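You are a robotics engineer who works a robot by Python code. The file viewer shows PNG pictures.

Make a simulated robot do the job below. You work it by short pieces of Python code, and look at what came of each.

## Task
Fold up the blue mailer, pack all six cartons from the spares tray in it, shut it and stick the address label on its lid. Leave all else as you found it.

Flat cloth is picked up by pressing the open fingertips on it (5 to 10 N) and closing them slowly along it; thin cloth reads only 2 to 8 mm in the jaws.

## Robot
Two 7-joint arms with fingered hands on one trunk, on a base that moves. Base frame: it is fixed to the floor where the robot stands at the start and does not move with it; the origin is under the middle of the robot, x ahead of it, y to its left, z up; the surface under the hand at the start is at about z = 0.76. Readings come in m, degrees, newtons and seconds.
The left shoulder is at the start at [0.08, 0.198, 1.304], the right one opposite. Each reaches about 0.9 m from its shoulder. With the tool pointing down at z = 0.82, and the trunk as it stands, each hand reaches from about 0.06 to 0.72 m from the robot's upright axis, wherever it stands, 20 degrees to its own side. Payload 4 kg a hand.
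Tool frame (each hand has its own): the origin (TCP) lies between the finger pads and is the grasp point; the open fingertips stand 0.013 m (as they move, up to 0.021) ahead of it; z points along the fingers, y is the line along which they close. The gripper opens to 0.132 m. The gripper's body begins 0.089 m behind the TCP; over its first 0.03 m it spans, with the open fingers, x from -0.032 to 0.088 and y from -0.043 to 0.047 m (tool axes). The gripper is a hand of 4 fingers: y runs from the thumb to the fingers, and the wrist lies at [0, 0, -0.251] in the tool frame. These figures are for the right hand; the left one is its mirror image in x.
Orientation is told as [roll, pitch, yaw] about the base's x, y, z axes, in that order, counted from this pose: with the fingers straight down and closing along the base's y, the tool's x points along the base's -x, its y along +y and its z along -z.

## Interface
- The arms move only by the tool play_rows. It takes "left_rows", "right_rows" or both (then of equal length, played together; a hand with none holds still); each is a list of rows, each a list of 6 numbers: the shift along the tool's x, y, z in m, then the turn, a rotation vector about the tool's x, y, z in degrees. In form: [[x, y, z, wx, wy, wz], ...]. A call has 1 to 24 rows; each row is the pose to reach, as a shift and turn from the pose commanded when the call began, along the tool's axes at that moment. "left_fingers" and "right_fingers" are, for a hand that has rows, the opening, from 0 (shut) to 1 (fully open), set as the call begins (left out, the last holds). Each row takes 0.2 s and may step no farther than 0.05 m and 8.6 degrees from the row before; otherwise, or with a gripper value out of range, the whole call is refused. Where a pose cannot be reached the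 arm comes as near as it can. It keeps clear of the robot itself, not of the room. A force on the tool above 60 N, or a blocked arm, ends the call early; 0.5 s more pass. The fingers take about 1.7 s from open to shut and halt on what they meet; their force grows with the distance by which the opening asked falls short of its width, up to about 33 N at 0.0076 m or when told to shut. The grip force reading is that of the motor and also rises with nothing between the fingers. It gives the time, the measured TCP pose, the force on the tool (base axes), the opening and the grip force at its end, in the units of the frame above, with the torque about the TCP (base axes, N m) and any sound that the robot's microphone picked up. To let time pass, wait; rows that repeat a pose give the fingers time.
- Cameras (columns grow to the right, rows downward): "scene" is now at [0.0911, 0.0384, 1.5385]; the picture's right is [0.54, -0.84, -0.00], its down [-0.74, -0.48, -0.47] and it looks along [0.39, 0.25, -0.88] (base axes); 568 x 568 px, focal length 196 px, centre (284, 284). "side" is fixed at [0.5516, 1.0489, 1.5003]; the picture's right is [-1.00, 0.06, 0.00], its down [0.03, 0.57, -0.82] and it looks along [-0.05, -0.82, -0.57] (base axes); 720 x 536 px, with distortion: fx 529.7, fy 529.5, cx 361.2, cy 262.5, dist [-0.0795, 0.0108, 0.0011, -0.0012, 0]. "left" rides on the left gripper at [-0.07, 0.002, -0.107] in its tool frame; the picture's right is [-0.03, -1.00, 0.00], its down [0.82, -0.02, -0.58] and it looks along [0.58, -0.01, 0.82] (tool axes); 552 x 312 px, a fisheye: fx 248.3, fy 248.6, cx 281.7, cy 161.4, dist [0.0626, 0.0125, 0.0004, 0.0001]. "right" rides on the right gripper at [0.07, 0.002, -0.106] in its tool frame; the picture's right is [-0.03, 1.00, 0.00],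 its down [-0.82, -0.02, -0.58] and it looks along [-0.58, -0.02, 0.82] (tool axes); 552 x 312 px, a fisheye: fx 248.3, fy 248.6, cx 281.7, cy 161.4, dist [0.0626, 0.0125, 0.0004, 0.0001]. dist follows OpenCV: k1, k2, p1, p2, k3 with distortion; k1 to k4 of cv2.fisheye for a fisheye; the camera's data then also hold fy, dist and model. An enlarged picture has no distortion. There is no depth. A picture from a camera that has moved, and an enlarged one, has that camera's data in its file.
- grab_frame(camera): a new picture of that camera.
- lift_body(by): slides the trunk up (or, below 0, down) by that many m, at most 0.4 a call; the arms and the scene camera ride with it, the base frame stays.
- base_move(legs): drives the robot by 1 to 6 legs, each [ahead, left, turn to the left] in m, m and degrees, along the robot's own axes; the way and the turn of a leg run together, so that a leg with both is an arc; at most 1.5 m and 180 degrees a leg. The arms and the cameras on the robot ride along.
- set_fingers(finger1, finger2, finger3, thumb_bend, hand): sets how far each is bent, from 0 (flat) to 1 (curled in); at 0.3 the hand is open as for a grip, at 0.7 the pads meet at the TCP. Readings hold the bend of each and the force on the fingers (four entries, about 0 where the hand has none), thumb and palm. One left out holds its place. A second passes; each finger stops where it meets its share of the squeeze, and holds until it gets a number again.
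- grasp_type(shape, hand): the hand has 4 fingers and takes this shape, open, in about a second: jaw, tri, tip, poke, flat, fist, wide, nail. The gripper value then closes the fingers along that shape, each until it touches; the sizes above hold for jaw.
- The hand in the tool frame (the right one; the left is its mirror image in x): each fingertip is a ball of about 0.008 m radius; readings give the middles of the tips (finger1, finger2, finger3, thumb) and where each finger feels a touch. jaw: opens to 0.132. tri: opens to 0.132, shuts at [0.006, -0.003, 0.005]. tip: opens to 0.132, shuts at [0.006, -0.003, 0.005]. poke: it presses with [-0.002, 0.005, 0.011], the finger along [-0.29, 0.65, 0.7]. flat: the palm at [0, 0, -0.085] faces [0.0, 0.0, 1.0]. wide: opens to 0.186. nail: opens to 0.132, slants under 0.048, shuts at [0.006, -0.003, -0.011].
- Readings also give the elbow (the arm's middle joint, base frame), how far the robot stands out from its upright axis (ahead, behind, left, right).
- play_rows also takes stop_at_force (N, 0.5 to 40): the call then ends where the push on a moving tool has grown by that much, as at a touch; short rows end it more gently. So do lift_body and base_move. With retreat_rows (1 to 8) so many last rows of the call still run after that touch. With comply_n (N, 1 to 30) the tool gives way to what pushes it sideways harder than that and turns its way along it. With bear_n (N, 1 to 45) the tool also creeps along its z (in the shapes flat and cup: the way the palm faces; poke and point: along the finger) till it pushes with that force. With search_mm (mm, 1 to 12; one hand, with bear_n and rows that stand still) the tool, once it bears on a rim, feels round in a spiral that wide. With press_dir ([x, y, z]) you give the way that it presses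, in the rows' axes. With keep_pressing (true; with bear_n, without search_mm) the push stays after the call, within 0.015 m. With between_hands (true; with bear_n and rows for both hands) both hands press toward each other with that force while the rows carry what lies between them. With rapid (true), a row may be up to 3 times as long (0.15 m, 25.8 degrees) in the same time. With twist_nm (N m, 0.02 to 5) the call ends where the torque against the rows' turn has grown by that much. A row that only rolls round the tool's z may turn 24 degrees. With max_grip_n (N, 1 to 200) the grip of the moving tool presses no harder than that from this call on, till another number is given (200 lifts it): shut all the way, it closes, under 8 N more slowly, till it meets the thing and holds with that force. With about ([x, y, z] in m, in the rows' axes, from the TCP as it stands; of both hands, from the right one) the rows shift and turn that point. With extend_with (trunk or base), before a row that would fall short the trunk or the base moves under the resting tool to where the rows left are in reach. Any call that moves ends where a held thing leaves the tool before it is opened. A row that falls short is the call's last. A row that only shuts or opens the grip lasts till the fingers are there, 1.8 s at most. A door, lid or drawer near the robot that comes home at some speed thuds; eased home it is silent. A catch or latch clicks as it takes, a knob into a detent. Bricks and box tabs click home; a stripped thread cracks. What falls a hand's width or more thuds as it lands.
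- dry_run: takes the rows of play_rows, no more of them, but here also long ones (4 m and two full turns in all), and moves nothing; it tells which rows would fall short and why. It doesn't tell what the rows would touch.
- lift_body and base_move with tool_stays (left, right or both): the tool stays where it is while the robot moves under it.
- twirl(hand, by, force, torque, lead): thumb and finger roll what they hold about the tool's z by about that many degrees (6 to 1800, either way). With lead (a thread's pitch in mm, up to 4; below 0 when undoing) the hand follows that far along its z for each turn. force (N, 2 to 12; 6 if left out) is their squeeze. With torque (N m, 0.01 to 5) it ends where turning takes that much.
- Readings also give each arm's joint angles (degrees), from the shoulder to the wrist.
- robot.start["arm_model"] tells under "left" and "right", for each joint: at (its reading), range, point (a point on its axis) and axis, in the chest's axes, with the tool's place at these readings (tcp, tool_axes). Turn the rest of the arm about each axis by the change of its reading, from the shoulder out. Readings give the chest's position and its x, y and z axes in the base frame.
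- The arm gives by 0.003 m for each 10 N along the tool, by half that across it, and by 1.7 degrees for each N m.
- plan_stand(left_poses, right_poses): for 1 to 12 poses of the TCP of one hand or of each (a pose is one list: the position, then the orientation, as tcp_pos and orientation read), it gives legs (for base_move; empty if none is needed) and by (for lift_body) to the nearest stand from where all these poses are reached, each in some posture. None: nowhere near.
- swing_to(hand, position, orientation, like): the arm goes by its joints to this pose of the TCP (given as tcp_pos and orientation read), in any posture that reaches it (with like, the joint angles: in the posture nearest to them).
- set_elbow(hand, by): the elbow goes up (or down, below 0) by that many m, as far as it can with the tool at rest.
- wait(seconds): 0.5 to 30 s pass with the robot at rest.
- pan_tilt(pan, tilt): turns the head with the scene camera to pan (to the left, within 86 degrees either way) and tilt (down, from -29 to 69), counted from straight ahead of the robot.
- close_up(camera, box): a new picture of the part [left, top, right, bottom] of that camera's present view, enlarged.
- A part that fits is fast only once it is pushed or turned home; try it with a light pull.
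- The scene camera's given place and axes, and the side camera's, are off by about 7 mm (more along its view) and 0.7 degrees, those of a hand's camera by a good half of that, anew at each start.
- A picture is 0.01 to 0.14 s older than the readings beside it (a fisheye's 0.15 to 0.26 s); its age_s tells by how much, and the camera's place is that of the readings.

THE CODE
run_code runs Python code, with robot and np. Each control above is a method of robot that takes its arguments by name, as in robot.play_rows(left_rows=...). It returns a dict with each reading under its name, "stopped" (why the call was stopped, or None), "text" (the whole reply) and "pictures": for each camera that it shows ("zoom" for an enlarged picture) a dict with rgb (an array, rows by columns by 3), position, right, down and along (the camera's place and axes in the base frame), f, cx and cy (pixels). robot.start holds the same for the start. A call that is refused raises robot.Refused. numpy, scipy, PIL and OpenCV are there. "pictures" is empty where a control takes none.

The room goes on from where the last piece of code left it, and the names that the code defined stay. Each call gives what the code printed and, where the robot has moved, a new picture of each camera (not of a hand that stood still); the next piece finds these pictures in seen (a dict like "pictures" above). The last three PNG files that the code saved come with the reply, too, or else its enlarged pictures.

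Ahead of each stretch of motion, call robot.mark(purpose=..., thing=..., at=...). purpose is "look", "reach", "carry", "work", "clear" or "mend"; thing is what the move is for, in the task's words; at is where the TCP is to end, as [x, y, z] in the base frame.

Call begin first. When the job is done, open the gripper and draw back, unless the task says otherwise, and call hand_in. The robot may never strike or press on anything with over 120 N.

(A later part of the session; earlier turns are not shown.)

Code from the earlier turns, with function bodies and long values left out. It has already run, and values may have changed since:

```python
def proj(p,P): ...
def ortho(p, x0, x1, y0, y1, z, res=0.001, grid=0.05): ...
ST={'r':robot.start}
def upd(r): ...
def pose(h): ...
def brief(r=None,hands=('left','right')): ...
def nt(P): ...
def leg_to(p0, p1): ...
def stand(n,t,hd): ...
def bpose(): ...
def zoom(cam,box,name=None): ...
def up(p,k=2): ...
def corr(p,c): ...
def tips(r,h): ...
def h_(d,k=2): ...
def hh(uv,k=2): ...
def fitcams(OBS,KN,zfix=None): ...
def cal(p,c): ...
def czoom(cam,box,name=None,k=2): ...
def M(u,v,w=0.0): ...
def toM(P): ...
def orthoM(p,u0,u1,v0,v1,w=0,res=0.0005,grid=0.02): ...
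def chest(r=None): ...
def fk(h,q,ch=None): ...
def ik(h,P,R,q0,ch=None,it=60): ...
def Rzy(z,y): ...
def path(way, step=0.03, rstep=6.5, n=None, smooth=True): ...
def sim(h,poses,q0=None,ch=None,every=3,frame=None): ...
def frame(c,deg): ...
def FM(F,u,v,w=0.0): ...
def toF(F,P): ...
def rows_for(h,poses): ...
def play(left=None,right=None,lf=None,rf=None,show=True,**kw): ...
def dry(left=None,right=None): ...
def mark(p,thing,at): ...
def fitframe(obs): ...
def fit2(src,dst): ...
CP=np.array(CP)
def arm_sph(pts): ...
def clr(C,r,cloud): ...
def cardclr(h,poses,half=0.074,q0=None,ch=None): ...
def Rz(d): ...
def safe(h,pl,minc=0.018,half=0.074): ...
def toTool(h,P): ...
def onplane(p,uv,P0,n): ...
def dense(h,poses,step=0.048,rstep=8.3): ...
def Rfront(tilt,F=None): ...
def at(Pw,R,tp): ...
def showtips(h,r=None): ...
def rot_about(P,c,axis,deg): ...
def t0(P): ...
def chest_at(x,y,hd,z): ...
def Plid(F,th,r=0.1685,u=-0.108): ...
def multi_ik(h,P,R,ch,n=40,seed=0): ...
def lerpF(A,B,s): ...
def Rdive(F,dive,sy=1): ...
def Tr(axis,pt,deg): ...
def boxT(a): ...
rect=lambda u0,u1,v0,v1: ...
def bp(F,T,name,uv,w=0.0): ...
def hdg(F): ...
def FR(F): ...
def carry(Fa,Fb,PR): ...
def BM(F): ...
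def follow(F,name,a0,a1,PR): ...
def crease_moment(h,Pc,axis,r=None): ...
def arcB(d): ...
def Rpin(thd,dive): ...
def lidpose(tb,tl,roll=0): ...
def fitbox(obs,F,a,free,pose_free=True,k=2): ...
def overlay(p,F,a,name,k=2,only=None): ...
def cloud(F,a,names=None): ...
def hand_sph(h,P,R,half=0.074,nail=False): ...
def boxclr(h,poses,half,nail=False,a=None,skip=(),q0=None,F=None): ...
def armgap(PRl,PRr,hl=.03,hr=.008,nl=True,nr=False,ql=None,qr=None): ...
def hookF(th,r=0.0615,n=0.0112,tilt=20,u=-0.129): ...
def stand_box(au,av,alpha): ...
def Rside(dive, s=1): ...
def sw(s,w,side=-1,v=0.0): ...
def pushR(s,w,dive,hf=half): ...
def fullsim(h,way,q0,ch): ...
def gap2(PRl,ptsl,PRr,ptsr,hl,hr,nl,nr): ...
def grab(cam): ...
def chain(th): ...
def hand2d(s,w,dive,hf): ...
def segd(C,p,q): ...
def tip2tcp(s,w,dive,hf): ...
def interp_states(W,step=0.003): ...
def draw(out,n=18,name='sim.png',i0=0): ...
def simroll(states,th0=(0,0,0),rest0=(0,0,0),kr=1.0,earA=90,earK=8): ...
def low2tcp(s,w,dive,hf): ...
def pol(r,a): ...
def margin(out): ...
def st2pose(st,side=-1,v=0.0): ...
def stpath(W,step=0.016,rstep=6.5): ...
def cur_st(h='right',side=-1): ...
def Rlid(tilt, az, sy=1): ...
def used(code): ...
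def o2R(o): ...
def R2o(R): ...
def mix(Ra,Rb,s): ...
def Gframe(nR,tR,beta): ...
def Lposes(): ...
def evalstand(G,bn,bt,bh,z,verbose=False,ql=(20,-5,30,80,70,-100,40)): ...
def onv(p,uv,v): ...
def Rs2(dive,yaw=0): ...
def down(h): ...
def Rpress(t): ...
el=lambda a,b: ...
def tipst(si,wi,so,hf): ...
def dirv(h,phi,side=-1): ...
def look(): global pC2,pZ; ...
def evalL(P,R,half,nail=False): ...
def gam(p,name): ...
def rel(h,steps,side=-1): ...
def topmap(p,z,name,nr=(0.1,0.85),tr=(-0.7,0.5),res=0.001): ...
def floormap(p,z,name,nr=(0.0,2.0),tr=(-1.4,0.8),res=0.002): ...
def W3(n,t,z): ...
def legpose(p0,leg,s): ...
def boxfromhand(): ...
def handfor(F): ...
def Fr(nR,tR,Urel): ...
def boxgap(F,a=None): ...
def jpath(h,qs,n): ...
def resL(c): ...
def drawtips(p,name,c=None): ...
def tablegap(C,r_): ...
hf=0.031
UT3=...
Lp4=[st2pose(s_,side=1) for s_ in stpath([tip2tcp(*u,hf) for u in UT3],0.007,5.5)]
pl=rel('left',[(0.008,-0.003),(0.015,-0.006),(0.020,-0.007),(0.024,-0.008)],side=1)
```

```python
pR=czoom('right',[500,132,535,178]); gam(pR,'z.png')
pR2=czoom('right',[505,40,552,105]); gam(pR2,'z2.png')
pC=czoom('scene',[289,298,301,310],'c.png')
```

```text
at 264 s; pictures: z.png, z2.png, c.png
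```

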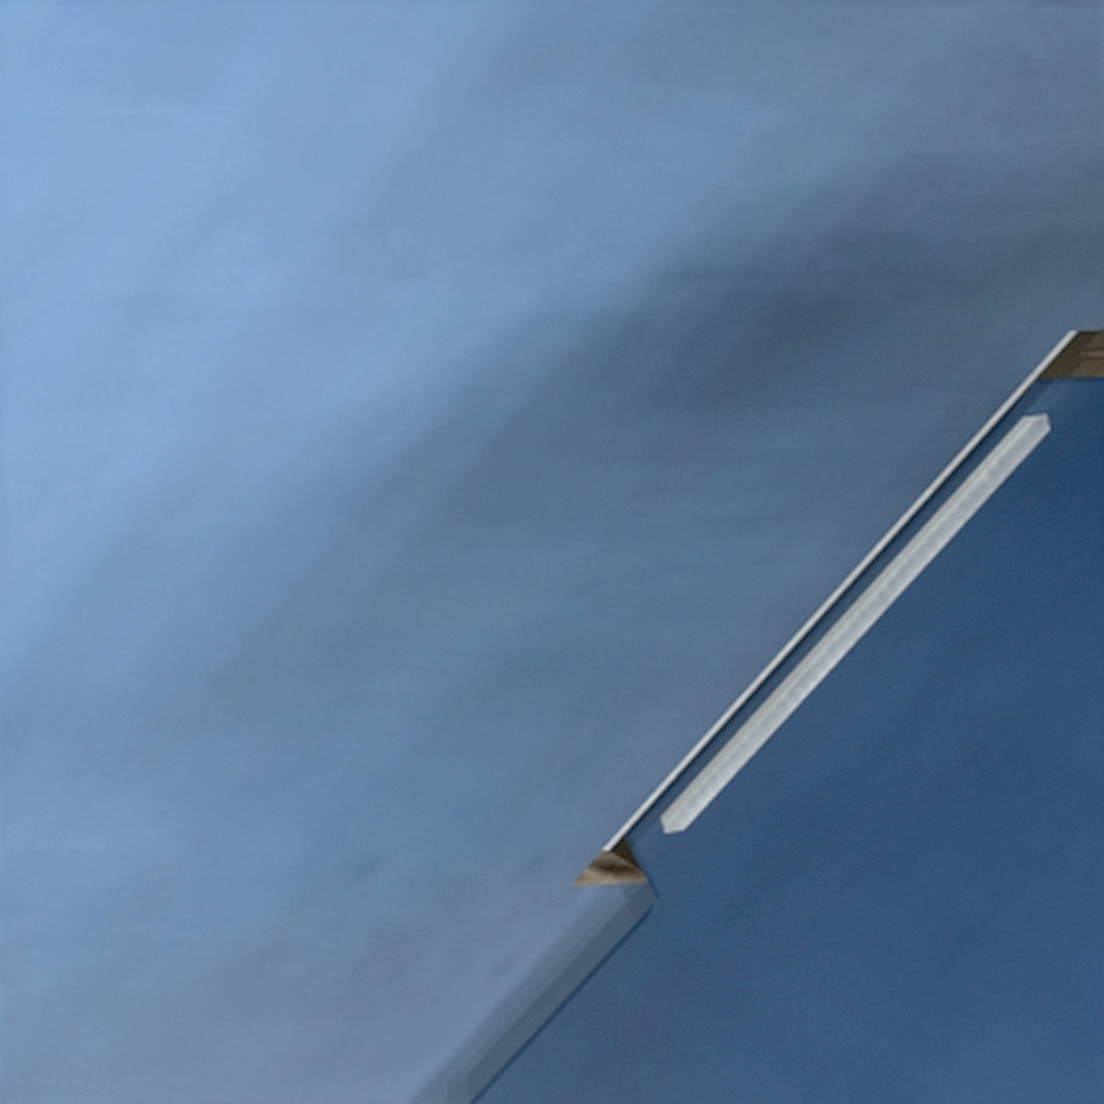

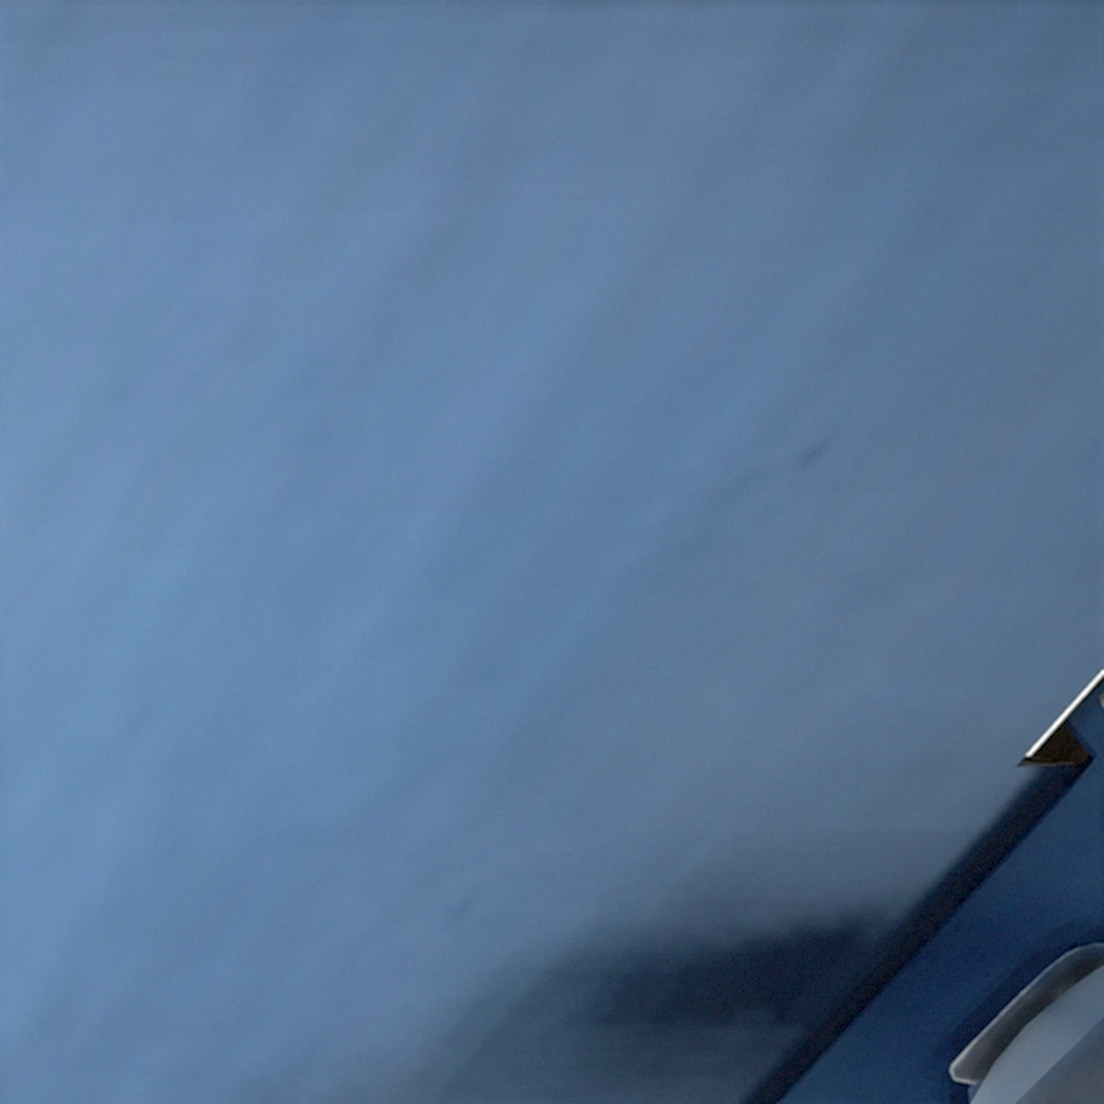

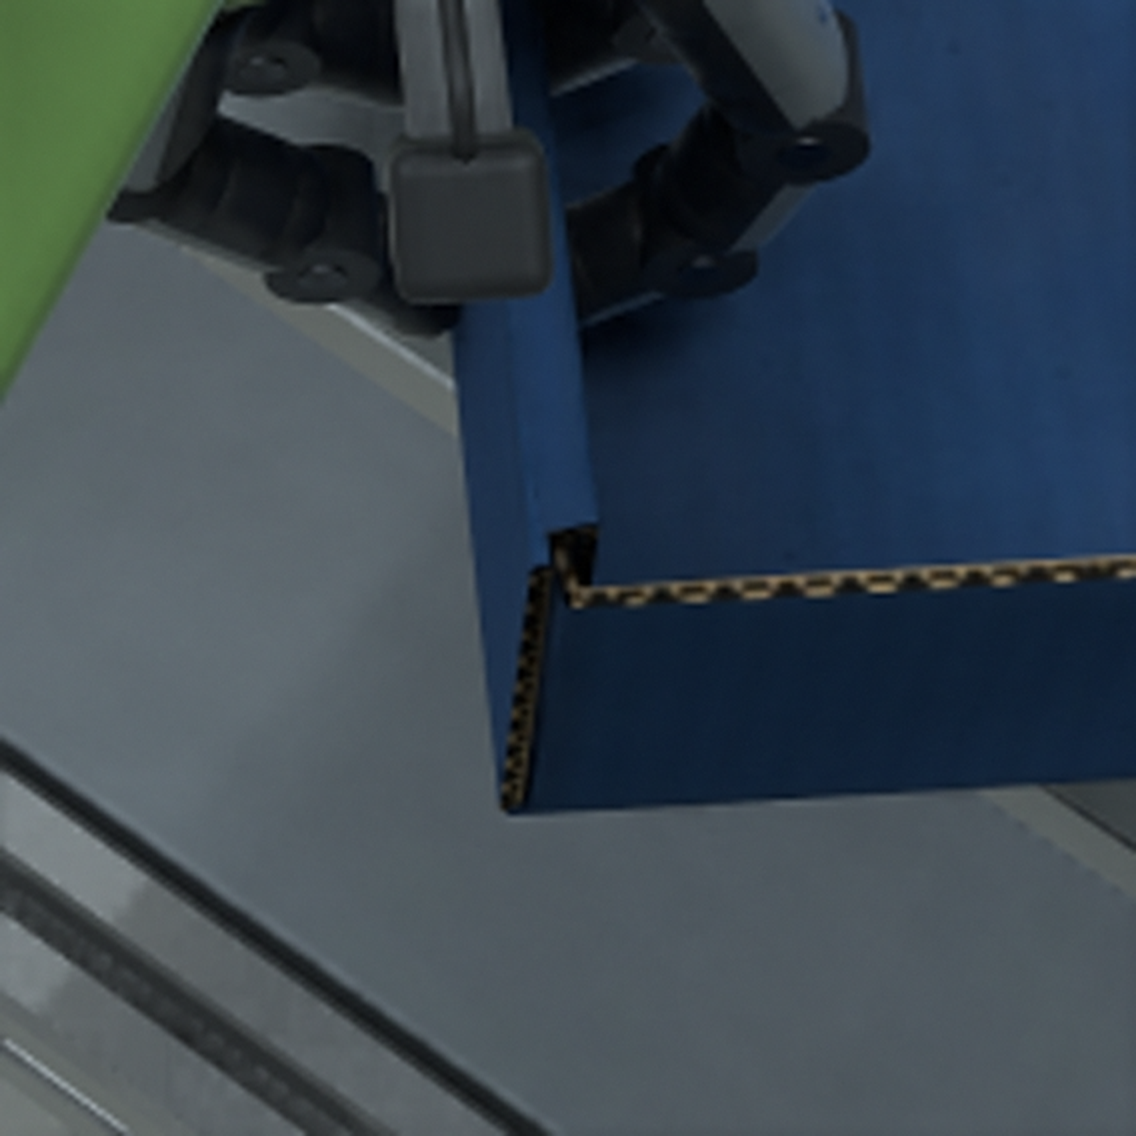

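```python
pl=rel('left',[(-0.001,-0.003),(-0.002,-0.006),(-0.002,-0.008),(-0.002,-0.009),(-0.002,-0.009),(-0.002,-0.009)],side=1)
r=play(left=pl,max_grip_n=6); showtips('left')
pR=czoom('right',[505,128,540,174]); gam(pR,'z.png')
```

```text
t 265.8 stopped: None | base [1.2321, -0.5766, 154.4] chest z 1.2918
  left [0.7633, -0.3122, 0.7829] [3.3, 0.1, -22.8] F [-0.9, -2.5, 3.3] open 0.0111 grip 5.8 ff [1.5, 1.6, 4.7, 0.1, 2.3, 0.0] elbow [0.9513, -0.5641, 1.0604] q [-25.2, 13.3, 41.2, 37.5, 38.3, -109.8, -26.4]
  right [0.8604, -0.0806, 0.8009] [1.6, -0.3, 157.6] F [1.3, 2.3, 10.1] open 0.0113 grip 24.7 ff [23.1, 22.8, 26.2, 0.0, 22.4, 0.1] elbow [1.109, -0.2601, 1.0537] q [11.1, 4.4, 49.5, 42.6, 42.1, -119.2, -63.7]
  TEXT: left joints allow a turn about the tool's z of: [150.0, -200.0] | heard: click, click, click, click | stops so far: 3
  tips [[0.1113, -0.0172, 0.0173], [0.1122, 0.018, 0.0173], [0.1346, 0.0182, 0.0159], [0.1349, -0.0175, 0.0165]] F(uvw) [ 2.7 -0.1  3.3] ff [1.5, 1.6, 4.7, 0.1, 2.3, 0.0]
  touch [[-0.0187, 0.0119, 0.0025], [0.0181, 0.012, 0.0029], [0.019, 0.0011, 0.0036], [-0.0181, 0.0031, 0.0023]]
at 266 s; pictures: scene, left, side, z.png
```

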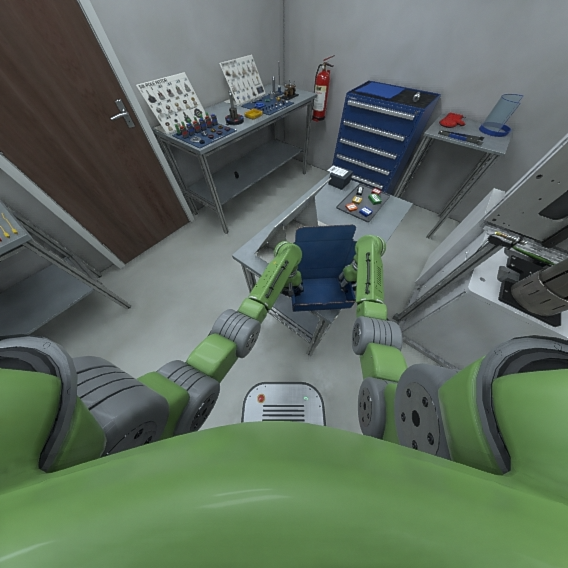

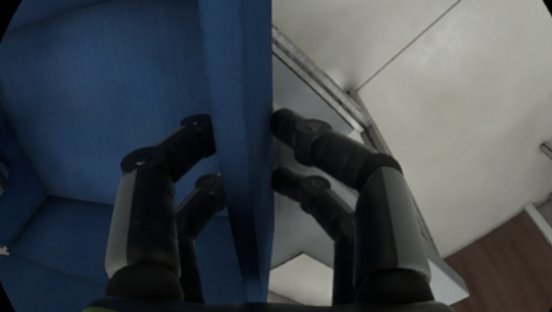

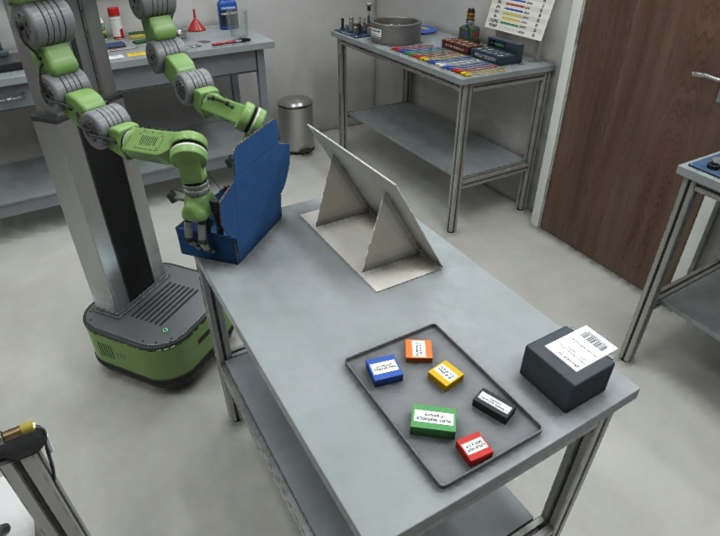

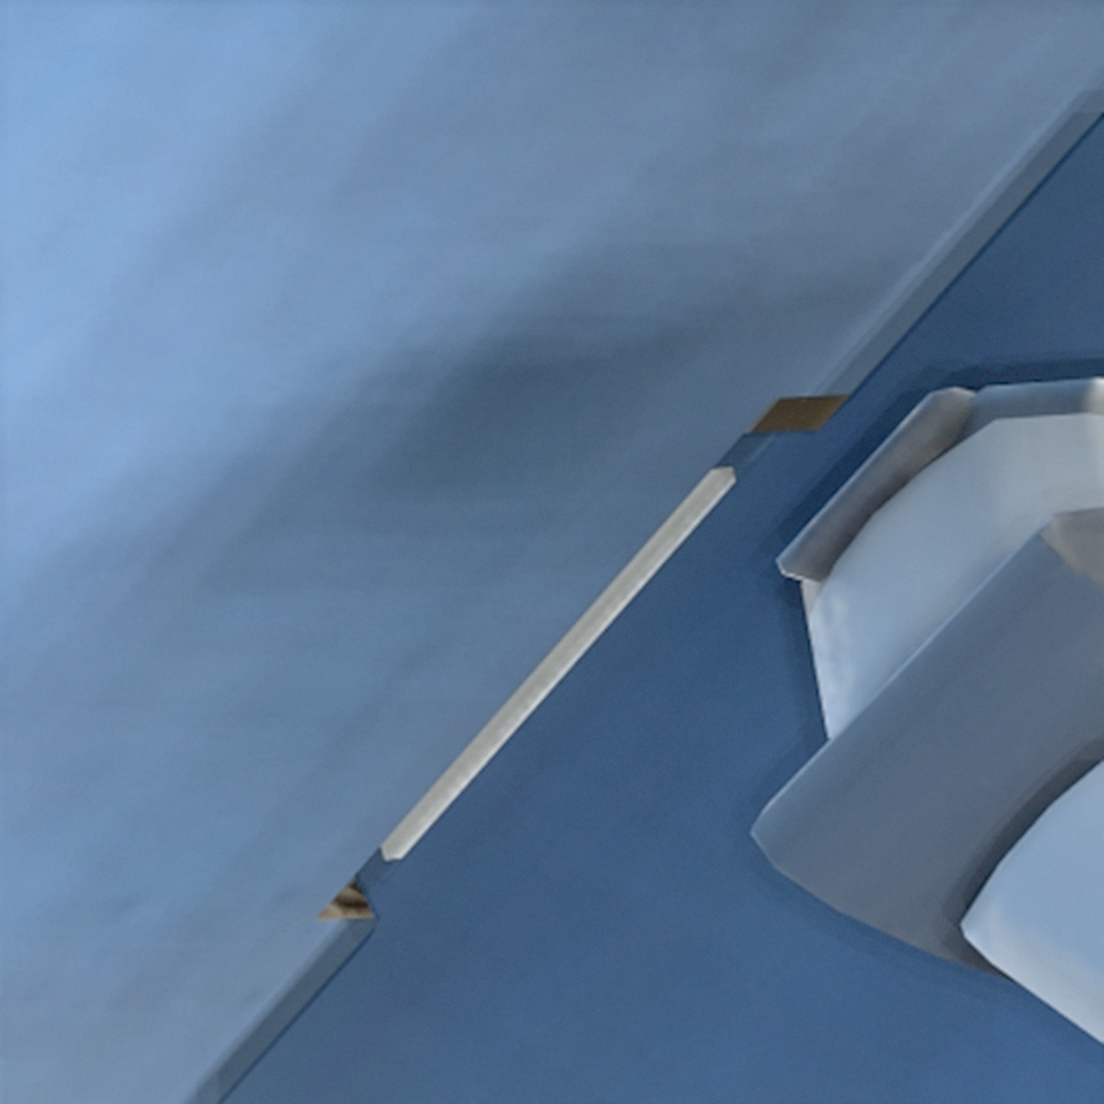

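```python
r=upd(robot.play_rows(left_rows=[[0]*6]*1,left_fingers=0.10,max_grip_n=200)); showtips('left'); print([l for l in r['text'].split('\n') if l.startswith('heard')])
Tm=toM(tips(r,'left')); yin=float(np.mean([t[1] for t in r['left_fingertips'][:2]])); print(yin,cur_st('left',1))
Wp=[(st2pose((0.0035,0.05,87),1,0.004)),st2pose((0.003,0.085,88),1,0.012),st2pose(tip2tcp(0.006,0.093,89,yin),1,0.018),st2pose(tip2tcp(0.003,0.087,89,yin),1,0.018)]
pl=path([pose('left')]+Wp,step=0.02)
mark('work','blue mailer, spine of left wall',pl[-1][0])
r=play(left=pl,show=False); showtips('left'); print([l for l in r['text'].split('\n') if l.startswith('heard')])
pR=czoom('right',[505,128,540,174]); gam(pR,'z.png')
```

```text
tips [[0.1109, -0.0167, 0.0184], [0.1123, 0.0199, 0.0176], [0.1352, 0.0197, 0.0164], [0.1344, -0.0159, 0.0155]] F(uvw) [-4.1  0.1 -0.3] ff [2.2, 2.2, 0.3, 0.0, 0.1, 0.0]
  touch [[-0.0188, 0.0097, 0.0034], [0.018, 0.0089, 0.0029], [0.0186, -0.0004, 0.0042], None]
[]
0.01635 (np.float64(-0.003120573254456166), np.float64(0.019600000000000062), np.float64(86.39973004171782), 0.031)
  tips [[0.1119, -0.0001, 0.0812], [0.1109, 0.0356, 0.0807], [0.1415, 0.0358, 0.0825], [0.1405, 0.0002, 0.0818]] F(uvw) [-13.9  -1.6  -5.7] ff [6.8, 8.5, 0.0, 0.0, 0.1, 0.1]
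  touch [[-0.0178, 0.0171, 0.0046], [0.0187, 0.0175, 0.004], None, None]
[]
at 269 s; pictures: scene, right, left, side, z.png
```

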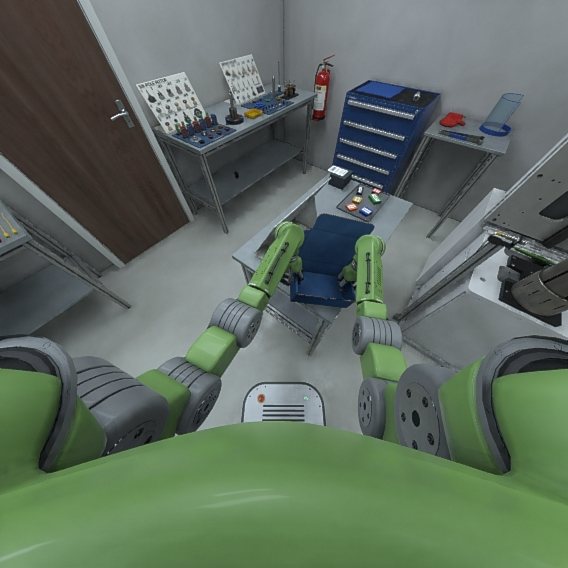

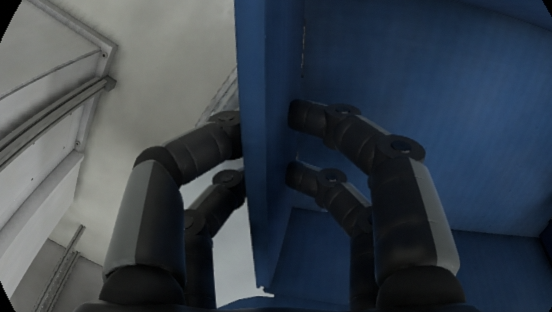

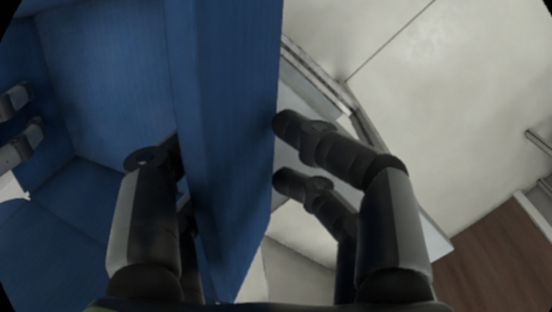

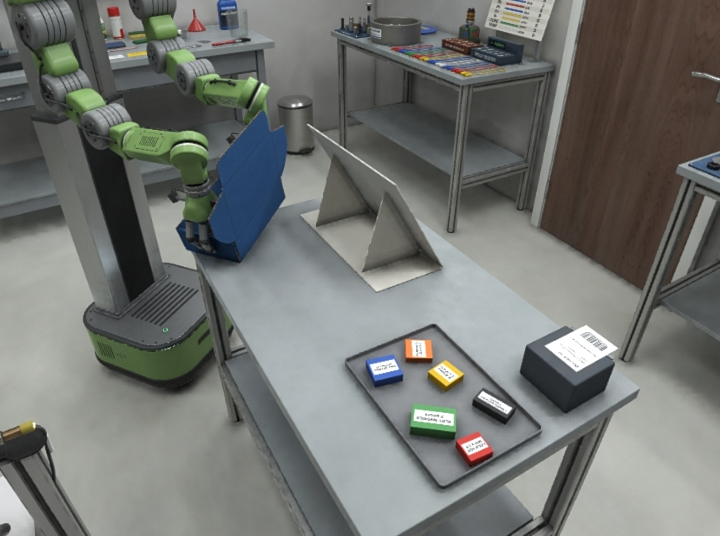

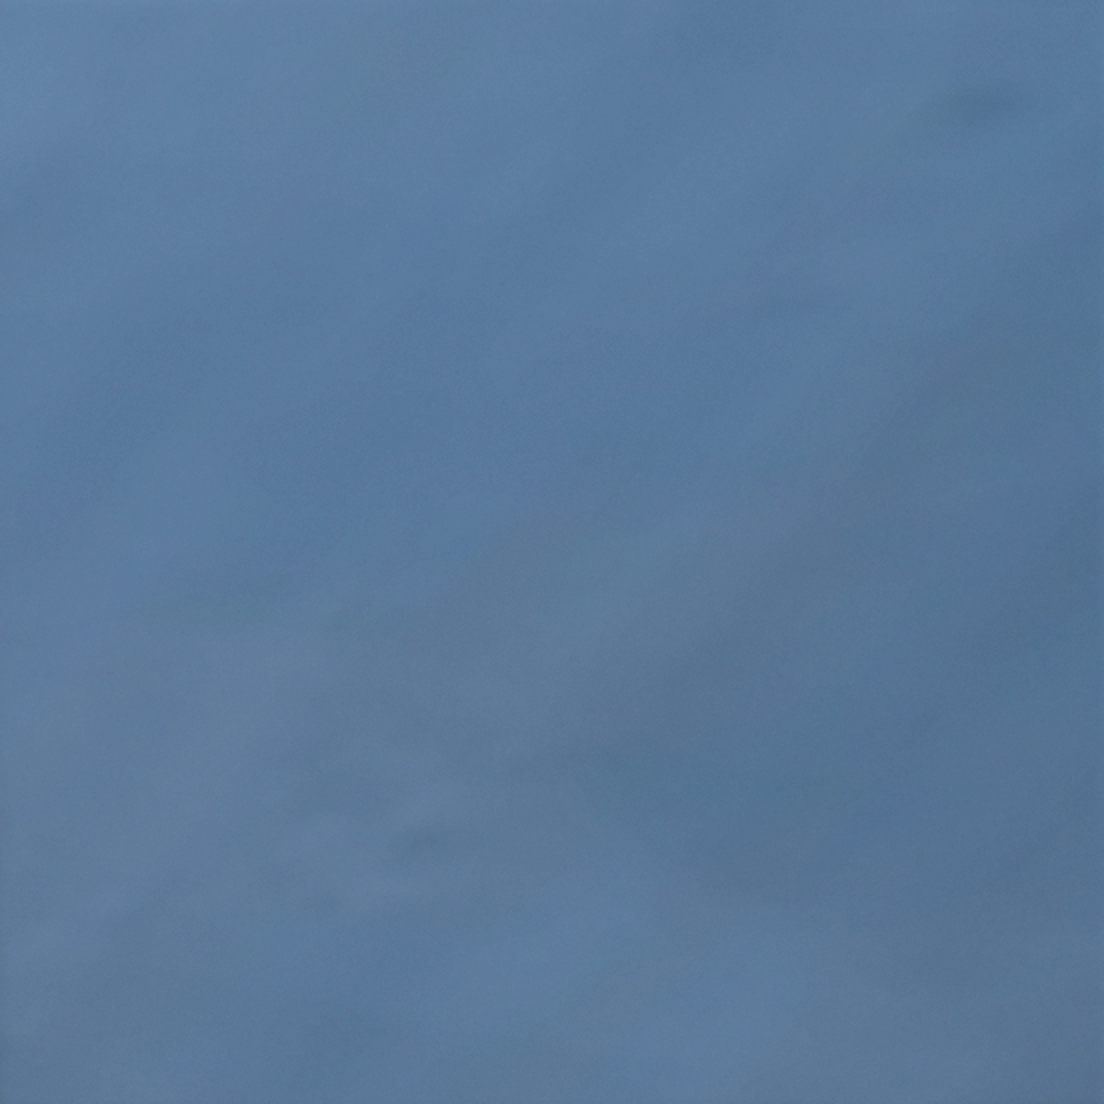

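```python
P1=st2pose((0.0,0.026,88),1,0.002)
s0=cur_st('left',1); print(np.round(s0,4))
pl=path([pose('left'),st2pose((s0[0]+0.008,0.062,88),1,0.012),P1],n=7)
mark('mend','blue mailer, set its left end down',P1[0])
r=play(left=pl); showtips('left'); showtips('right')
pC=czoom('scene',[265,215,375,325],'c.png')
```

```text
[-9.10000e-03  8.55000e-02  8.86992e+01  3.10000e-02]
t 271.3 stopped: None | base [1.2321, -0.5766, 154.4] chest z 1.2917
  left [0.7628, -0.3104, 0.7943] [1.7, -0.3, -22.9] F [0.5, 3.4, -0.3] open 0.0139 grip 0.0 ff [4.2, 6.9, 3.4, 0.1, 4.9, 0.0] elbow [0.9542, -0.5567, 1.0659] q [-25.9, 14.2, 43.0, 35.4, 38.3, -112.4, -24.5]
  right [0.8581, -0.0833, 0.8001] [1.9, -0.3, 157.9] F [-2.1, -6.2, 11.6] open 0.0116 grip 24.7 ff [23.1, 27.7, 21.7, 0.0, 21.5, 0.0] elbow [1.1113, -0.255, 1.0524] q [10.9, 4.2, 49.6, 42.7, 42.4, -119.2, -63.8]
  TEXT: left joints allow a turn about the tool's z of: [150.0, -200.0] | stops so far: 3
  tips [[0.1164, -0.017, 0.0288], [0.1173, 0.02, 0.029], [0.1387, 0.0191, 0.0262], [0.1383, -0.0162, 0.0274]] F(uvw) [-3.3  0.9 -0.3] ff [4.2, 6.9, 3.4, 0.1, 4.9, 0.0]
  touch [[-0.0179, 0.0064, 0.0024], [0.0185, 0.0058, 0.0013], [0.0194, -0.0039, 0.0047], [-0.018, -0.0033, 0.0043]]
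  tips [[-0.1094, -0.0164, 0.0337], [-0.1093, 0.0203, 0.0346], [-0.1268, 0.0203, 0.0328], [-0.1267, -0.0175, 0.0329]] F(uvw) [ 6.5 -0.5 11.6] ff [23.1, 27.7, 21.7, 0.0, 21.5, 0.0]
  touch [[0.0183, 0.0051, 0.0025], [-0.0182, 0.0036, 0.004], [-0.0182, -0.0059, 0.0039], [0.0192, -0.0062, 0.0028]]
at 271 s; pictures: scene, left, side, c.png
```

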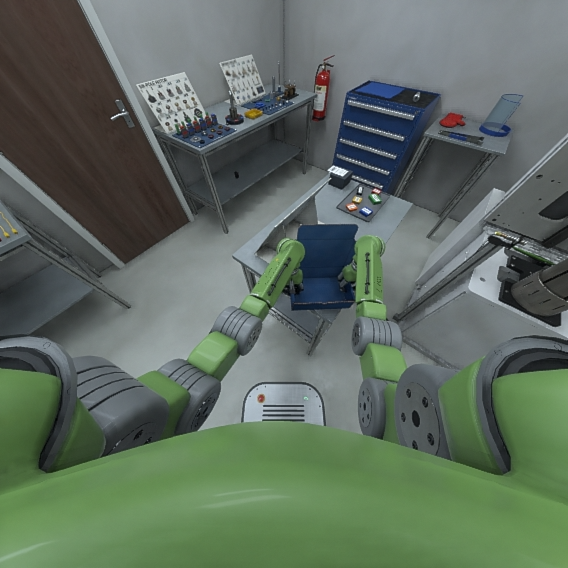

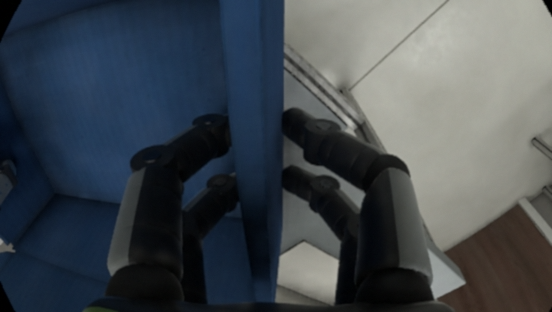

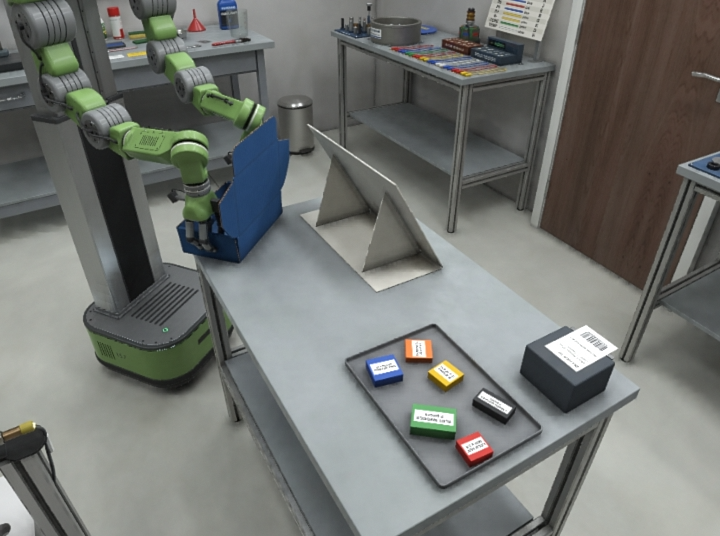

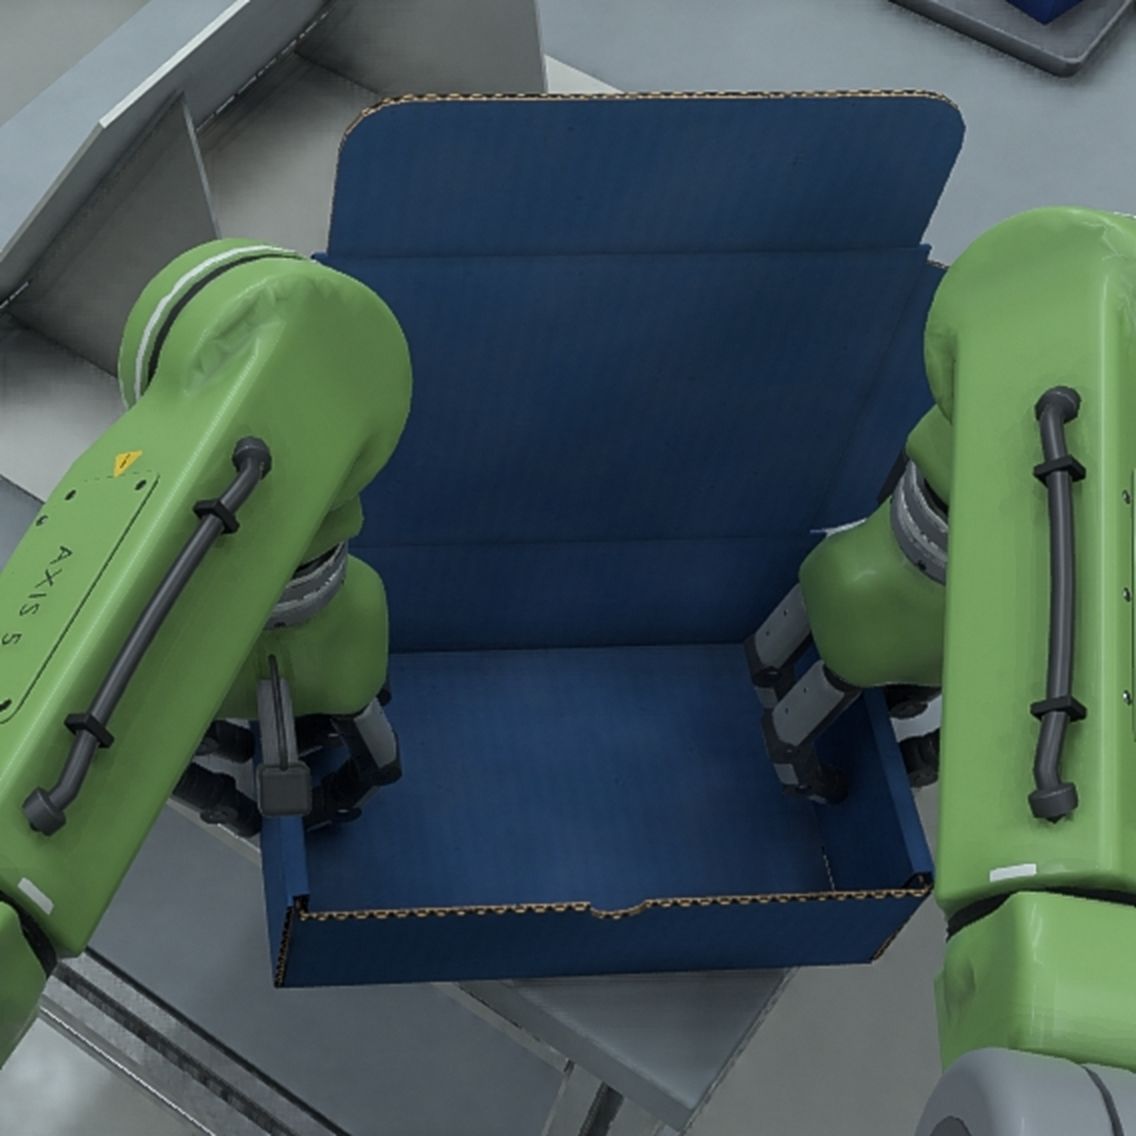

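```python
r=upd(robot.play_rows(left_rows=[[0]*6]*2,left_fingers=0.20)); showtips('left'); print([l for l in r['text'].split('\n') if l.startswith('heard')],r['left_opening'])
def boxzoom(cam,P,hw,name):
    p=grab(cam); uv=proj(p,P)[0]; H,W_=p['rgb'].shape[:2]
    x0=int(np.clip(uv[0]-hw,0,W_-2*hw)); y0=int(np.clip(uv[1]-hw,0,H-2*hw)); q=czoom(cam,[x0,y0,x0+2*hw,y0+2*hw]); gam(q,name); return q
pR=boxzoom('right',M(0.122,0.043,0),22,'z.png'); pL=boxzoom('left',M(-0.116,0.043,0),22,'l.png')
```

```text
tips [[0.1037, -0.0173, 0.0247], [0.1037, 0.0183, 0.0253], [0.1579, 0.0185, 0.023], [0.1562, -0.0175, 0.0238]] F(uvw) [-0.5  0.  -0.1] ff [0.0, 0.0, 0.0, 0.1, 0.0, 0.0]
[] 0.0386
at 273 s; pictures: scene, left, side, z.png, l.png
```

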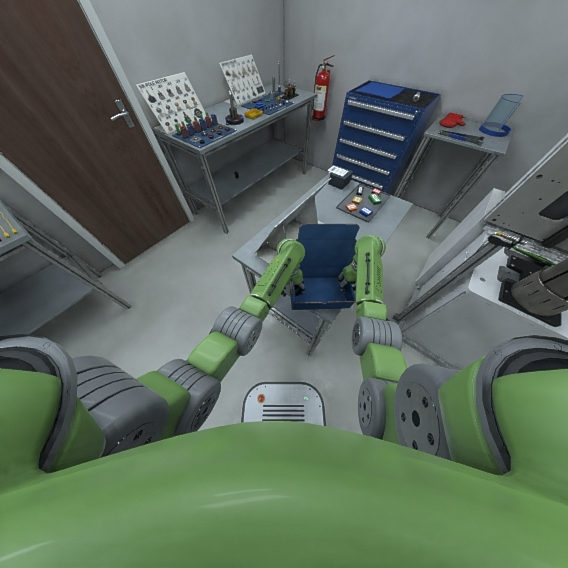

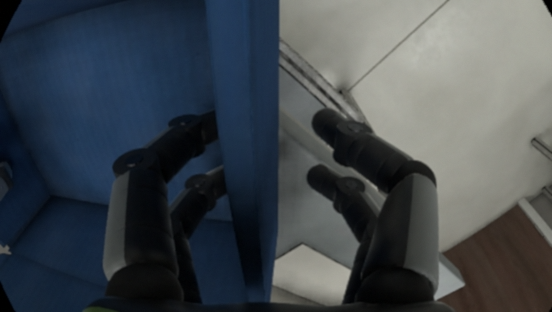

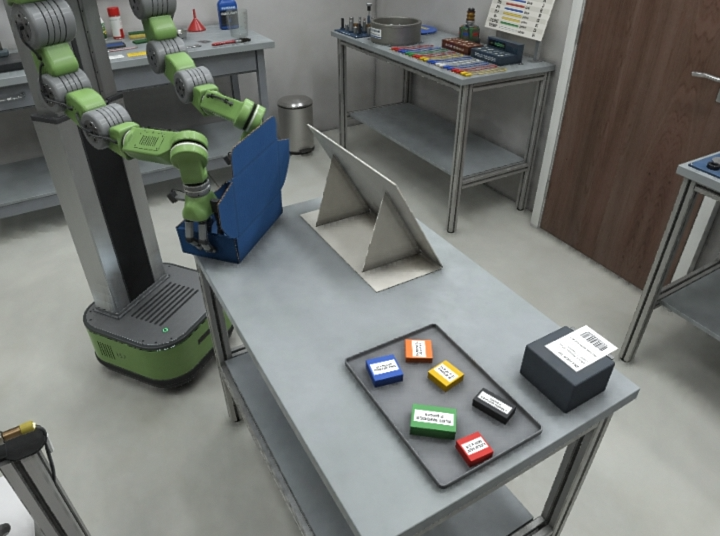

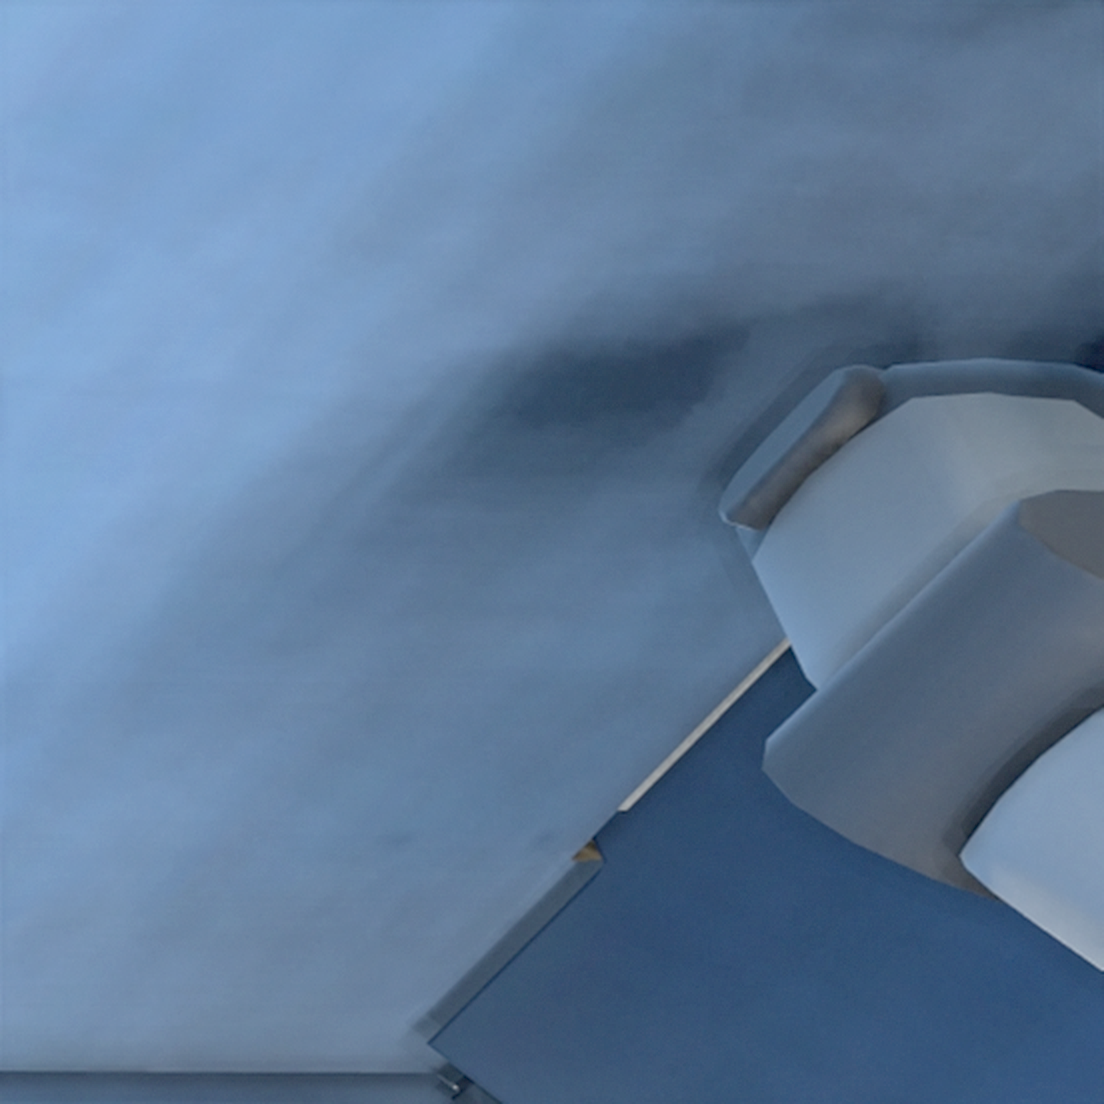

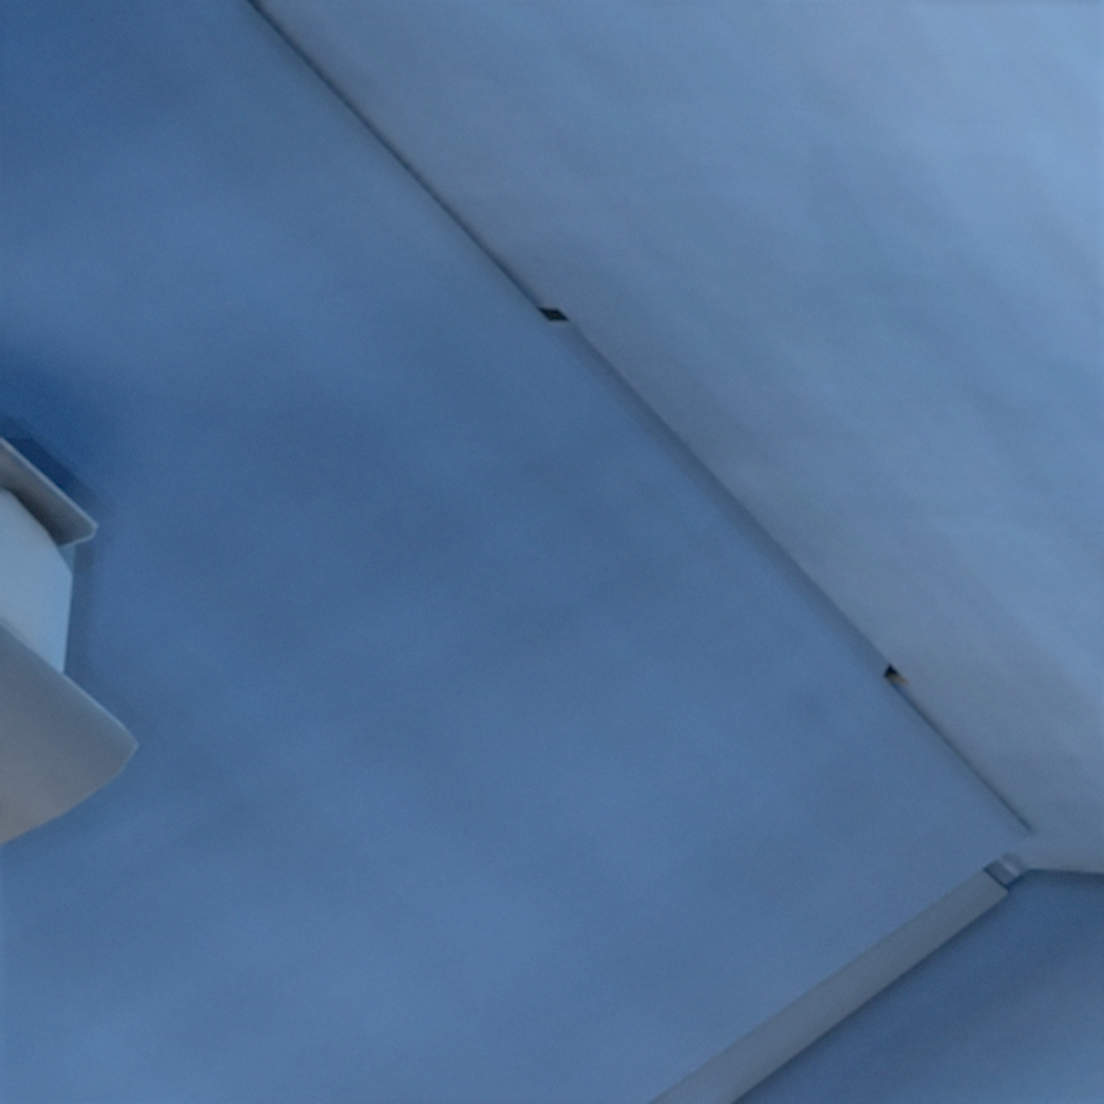

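```python
showtips('right'); Tr_=toM(tips(ST['r'],'right')); du=Tr_[:,0].mean()+0.1223; print(du)
pl=path([pose('left'),st2pose((-0.001-du,0.06,88),1,0.008),st2pose((-0.004-du,0.098,89),1,0.016)],step=0.025)
mark('work','blue mailer, spine of left wall',st2pose((-0.008-du,0.085,89),1,0.018)[0])
r=play(left=pl,show=False); showtips('left')
if max(r['left_finger forces'])<1:
    pl=[st2pose(tip2tcp(0.004-du,0.093,89,0.013),1,0.018),st2pose(tip2tcp(0.0035-du,0.091,89,0.013),1,0.018)]
    r=play(left=pl,lf=0.054,show=False); showtips('left')
    pZ=czoom('left',[200,60,360,220],'z.png')
```

```text
tips [[-0.1108, -0.0161, 0.0341], [-0.1107, 0.0206, 0.0349], [-0.1283, 0.0205, 0.0332], [-0.1308, -0.0171, 0.0335]] F(uvw) [ 2.6  1.5 11.1] ff [22.7, 25.9, 23.0, 0.0, 21.9, 0.0]
  touch [[0.0182, 0.0032, 0.0025], [-0.0183, 0.0035, 0.0039], [-0.0172, -0.0059, 0.0038], [0.0192, -0.005, 0.003]]
0.0021734059868560585
  tips [[0.1042, -0.0047, 0.0941], [0.1041, 0.0309, 0.0951], [0.1584, 0.0313, 0.0933], [0.1567, -0.0048, 0.0938]] F(uvw) [ 0.4  0.  -0.8] ff [0.0, 0.1, 0.0, 0.0, 0.0, 0.1]
  tips [[0.1333, 0.0026, 0.0959], [0.1304, 0.0387, 0.0931], [0.1423, 0.0393, 0.0945], [0.1447, 0.003, 0.0945]] F(uvw) [-0.1  0.3 -0.5] ff [0.1, 0.0, 0.1, 0.0, 0.1, 0.0]
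at 275 s; pictures: scene, left, side, z.png
```

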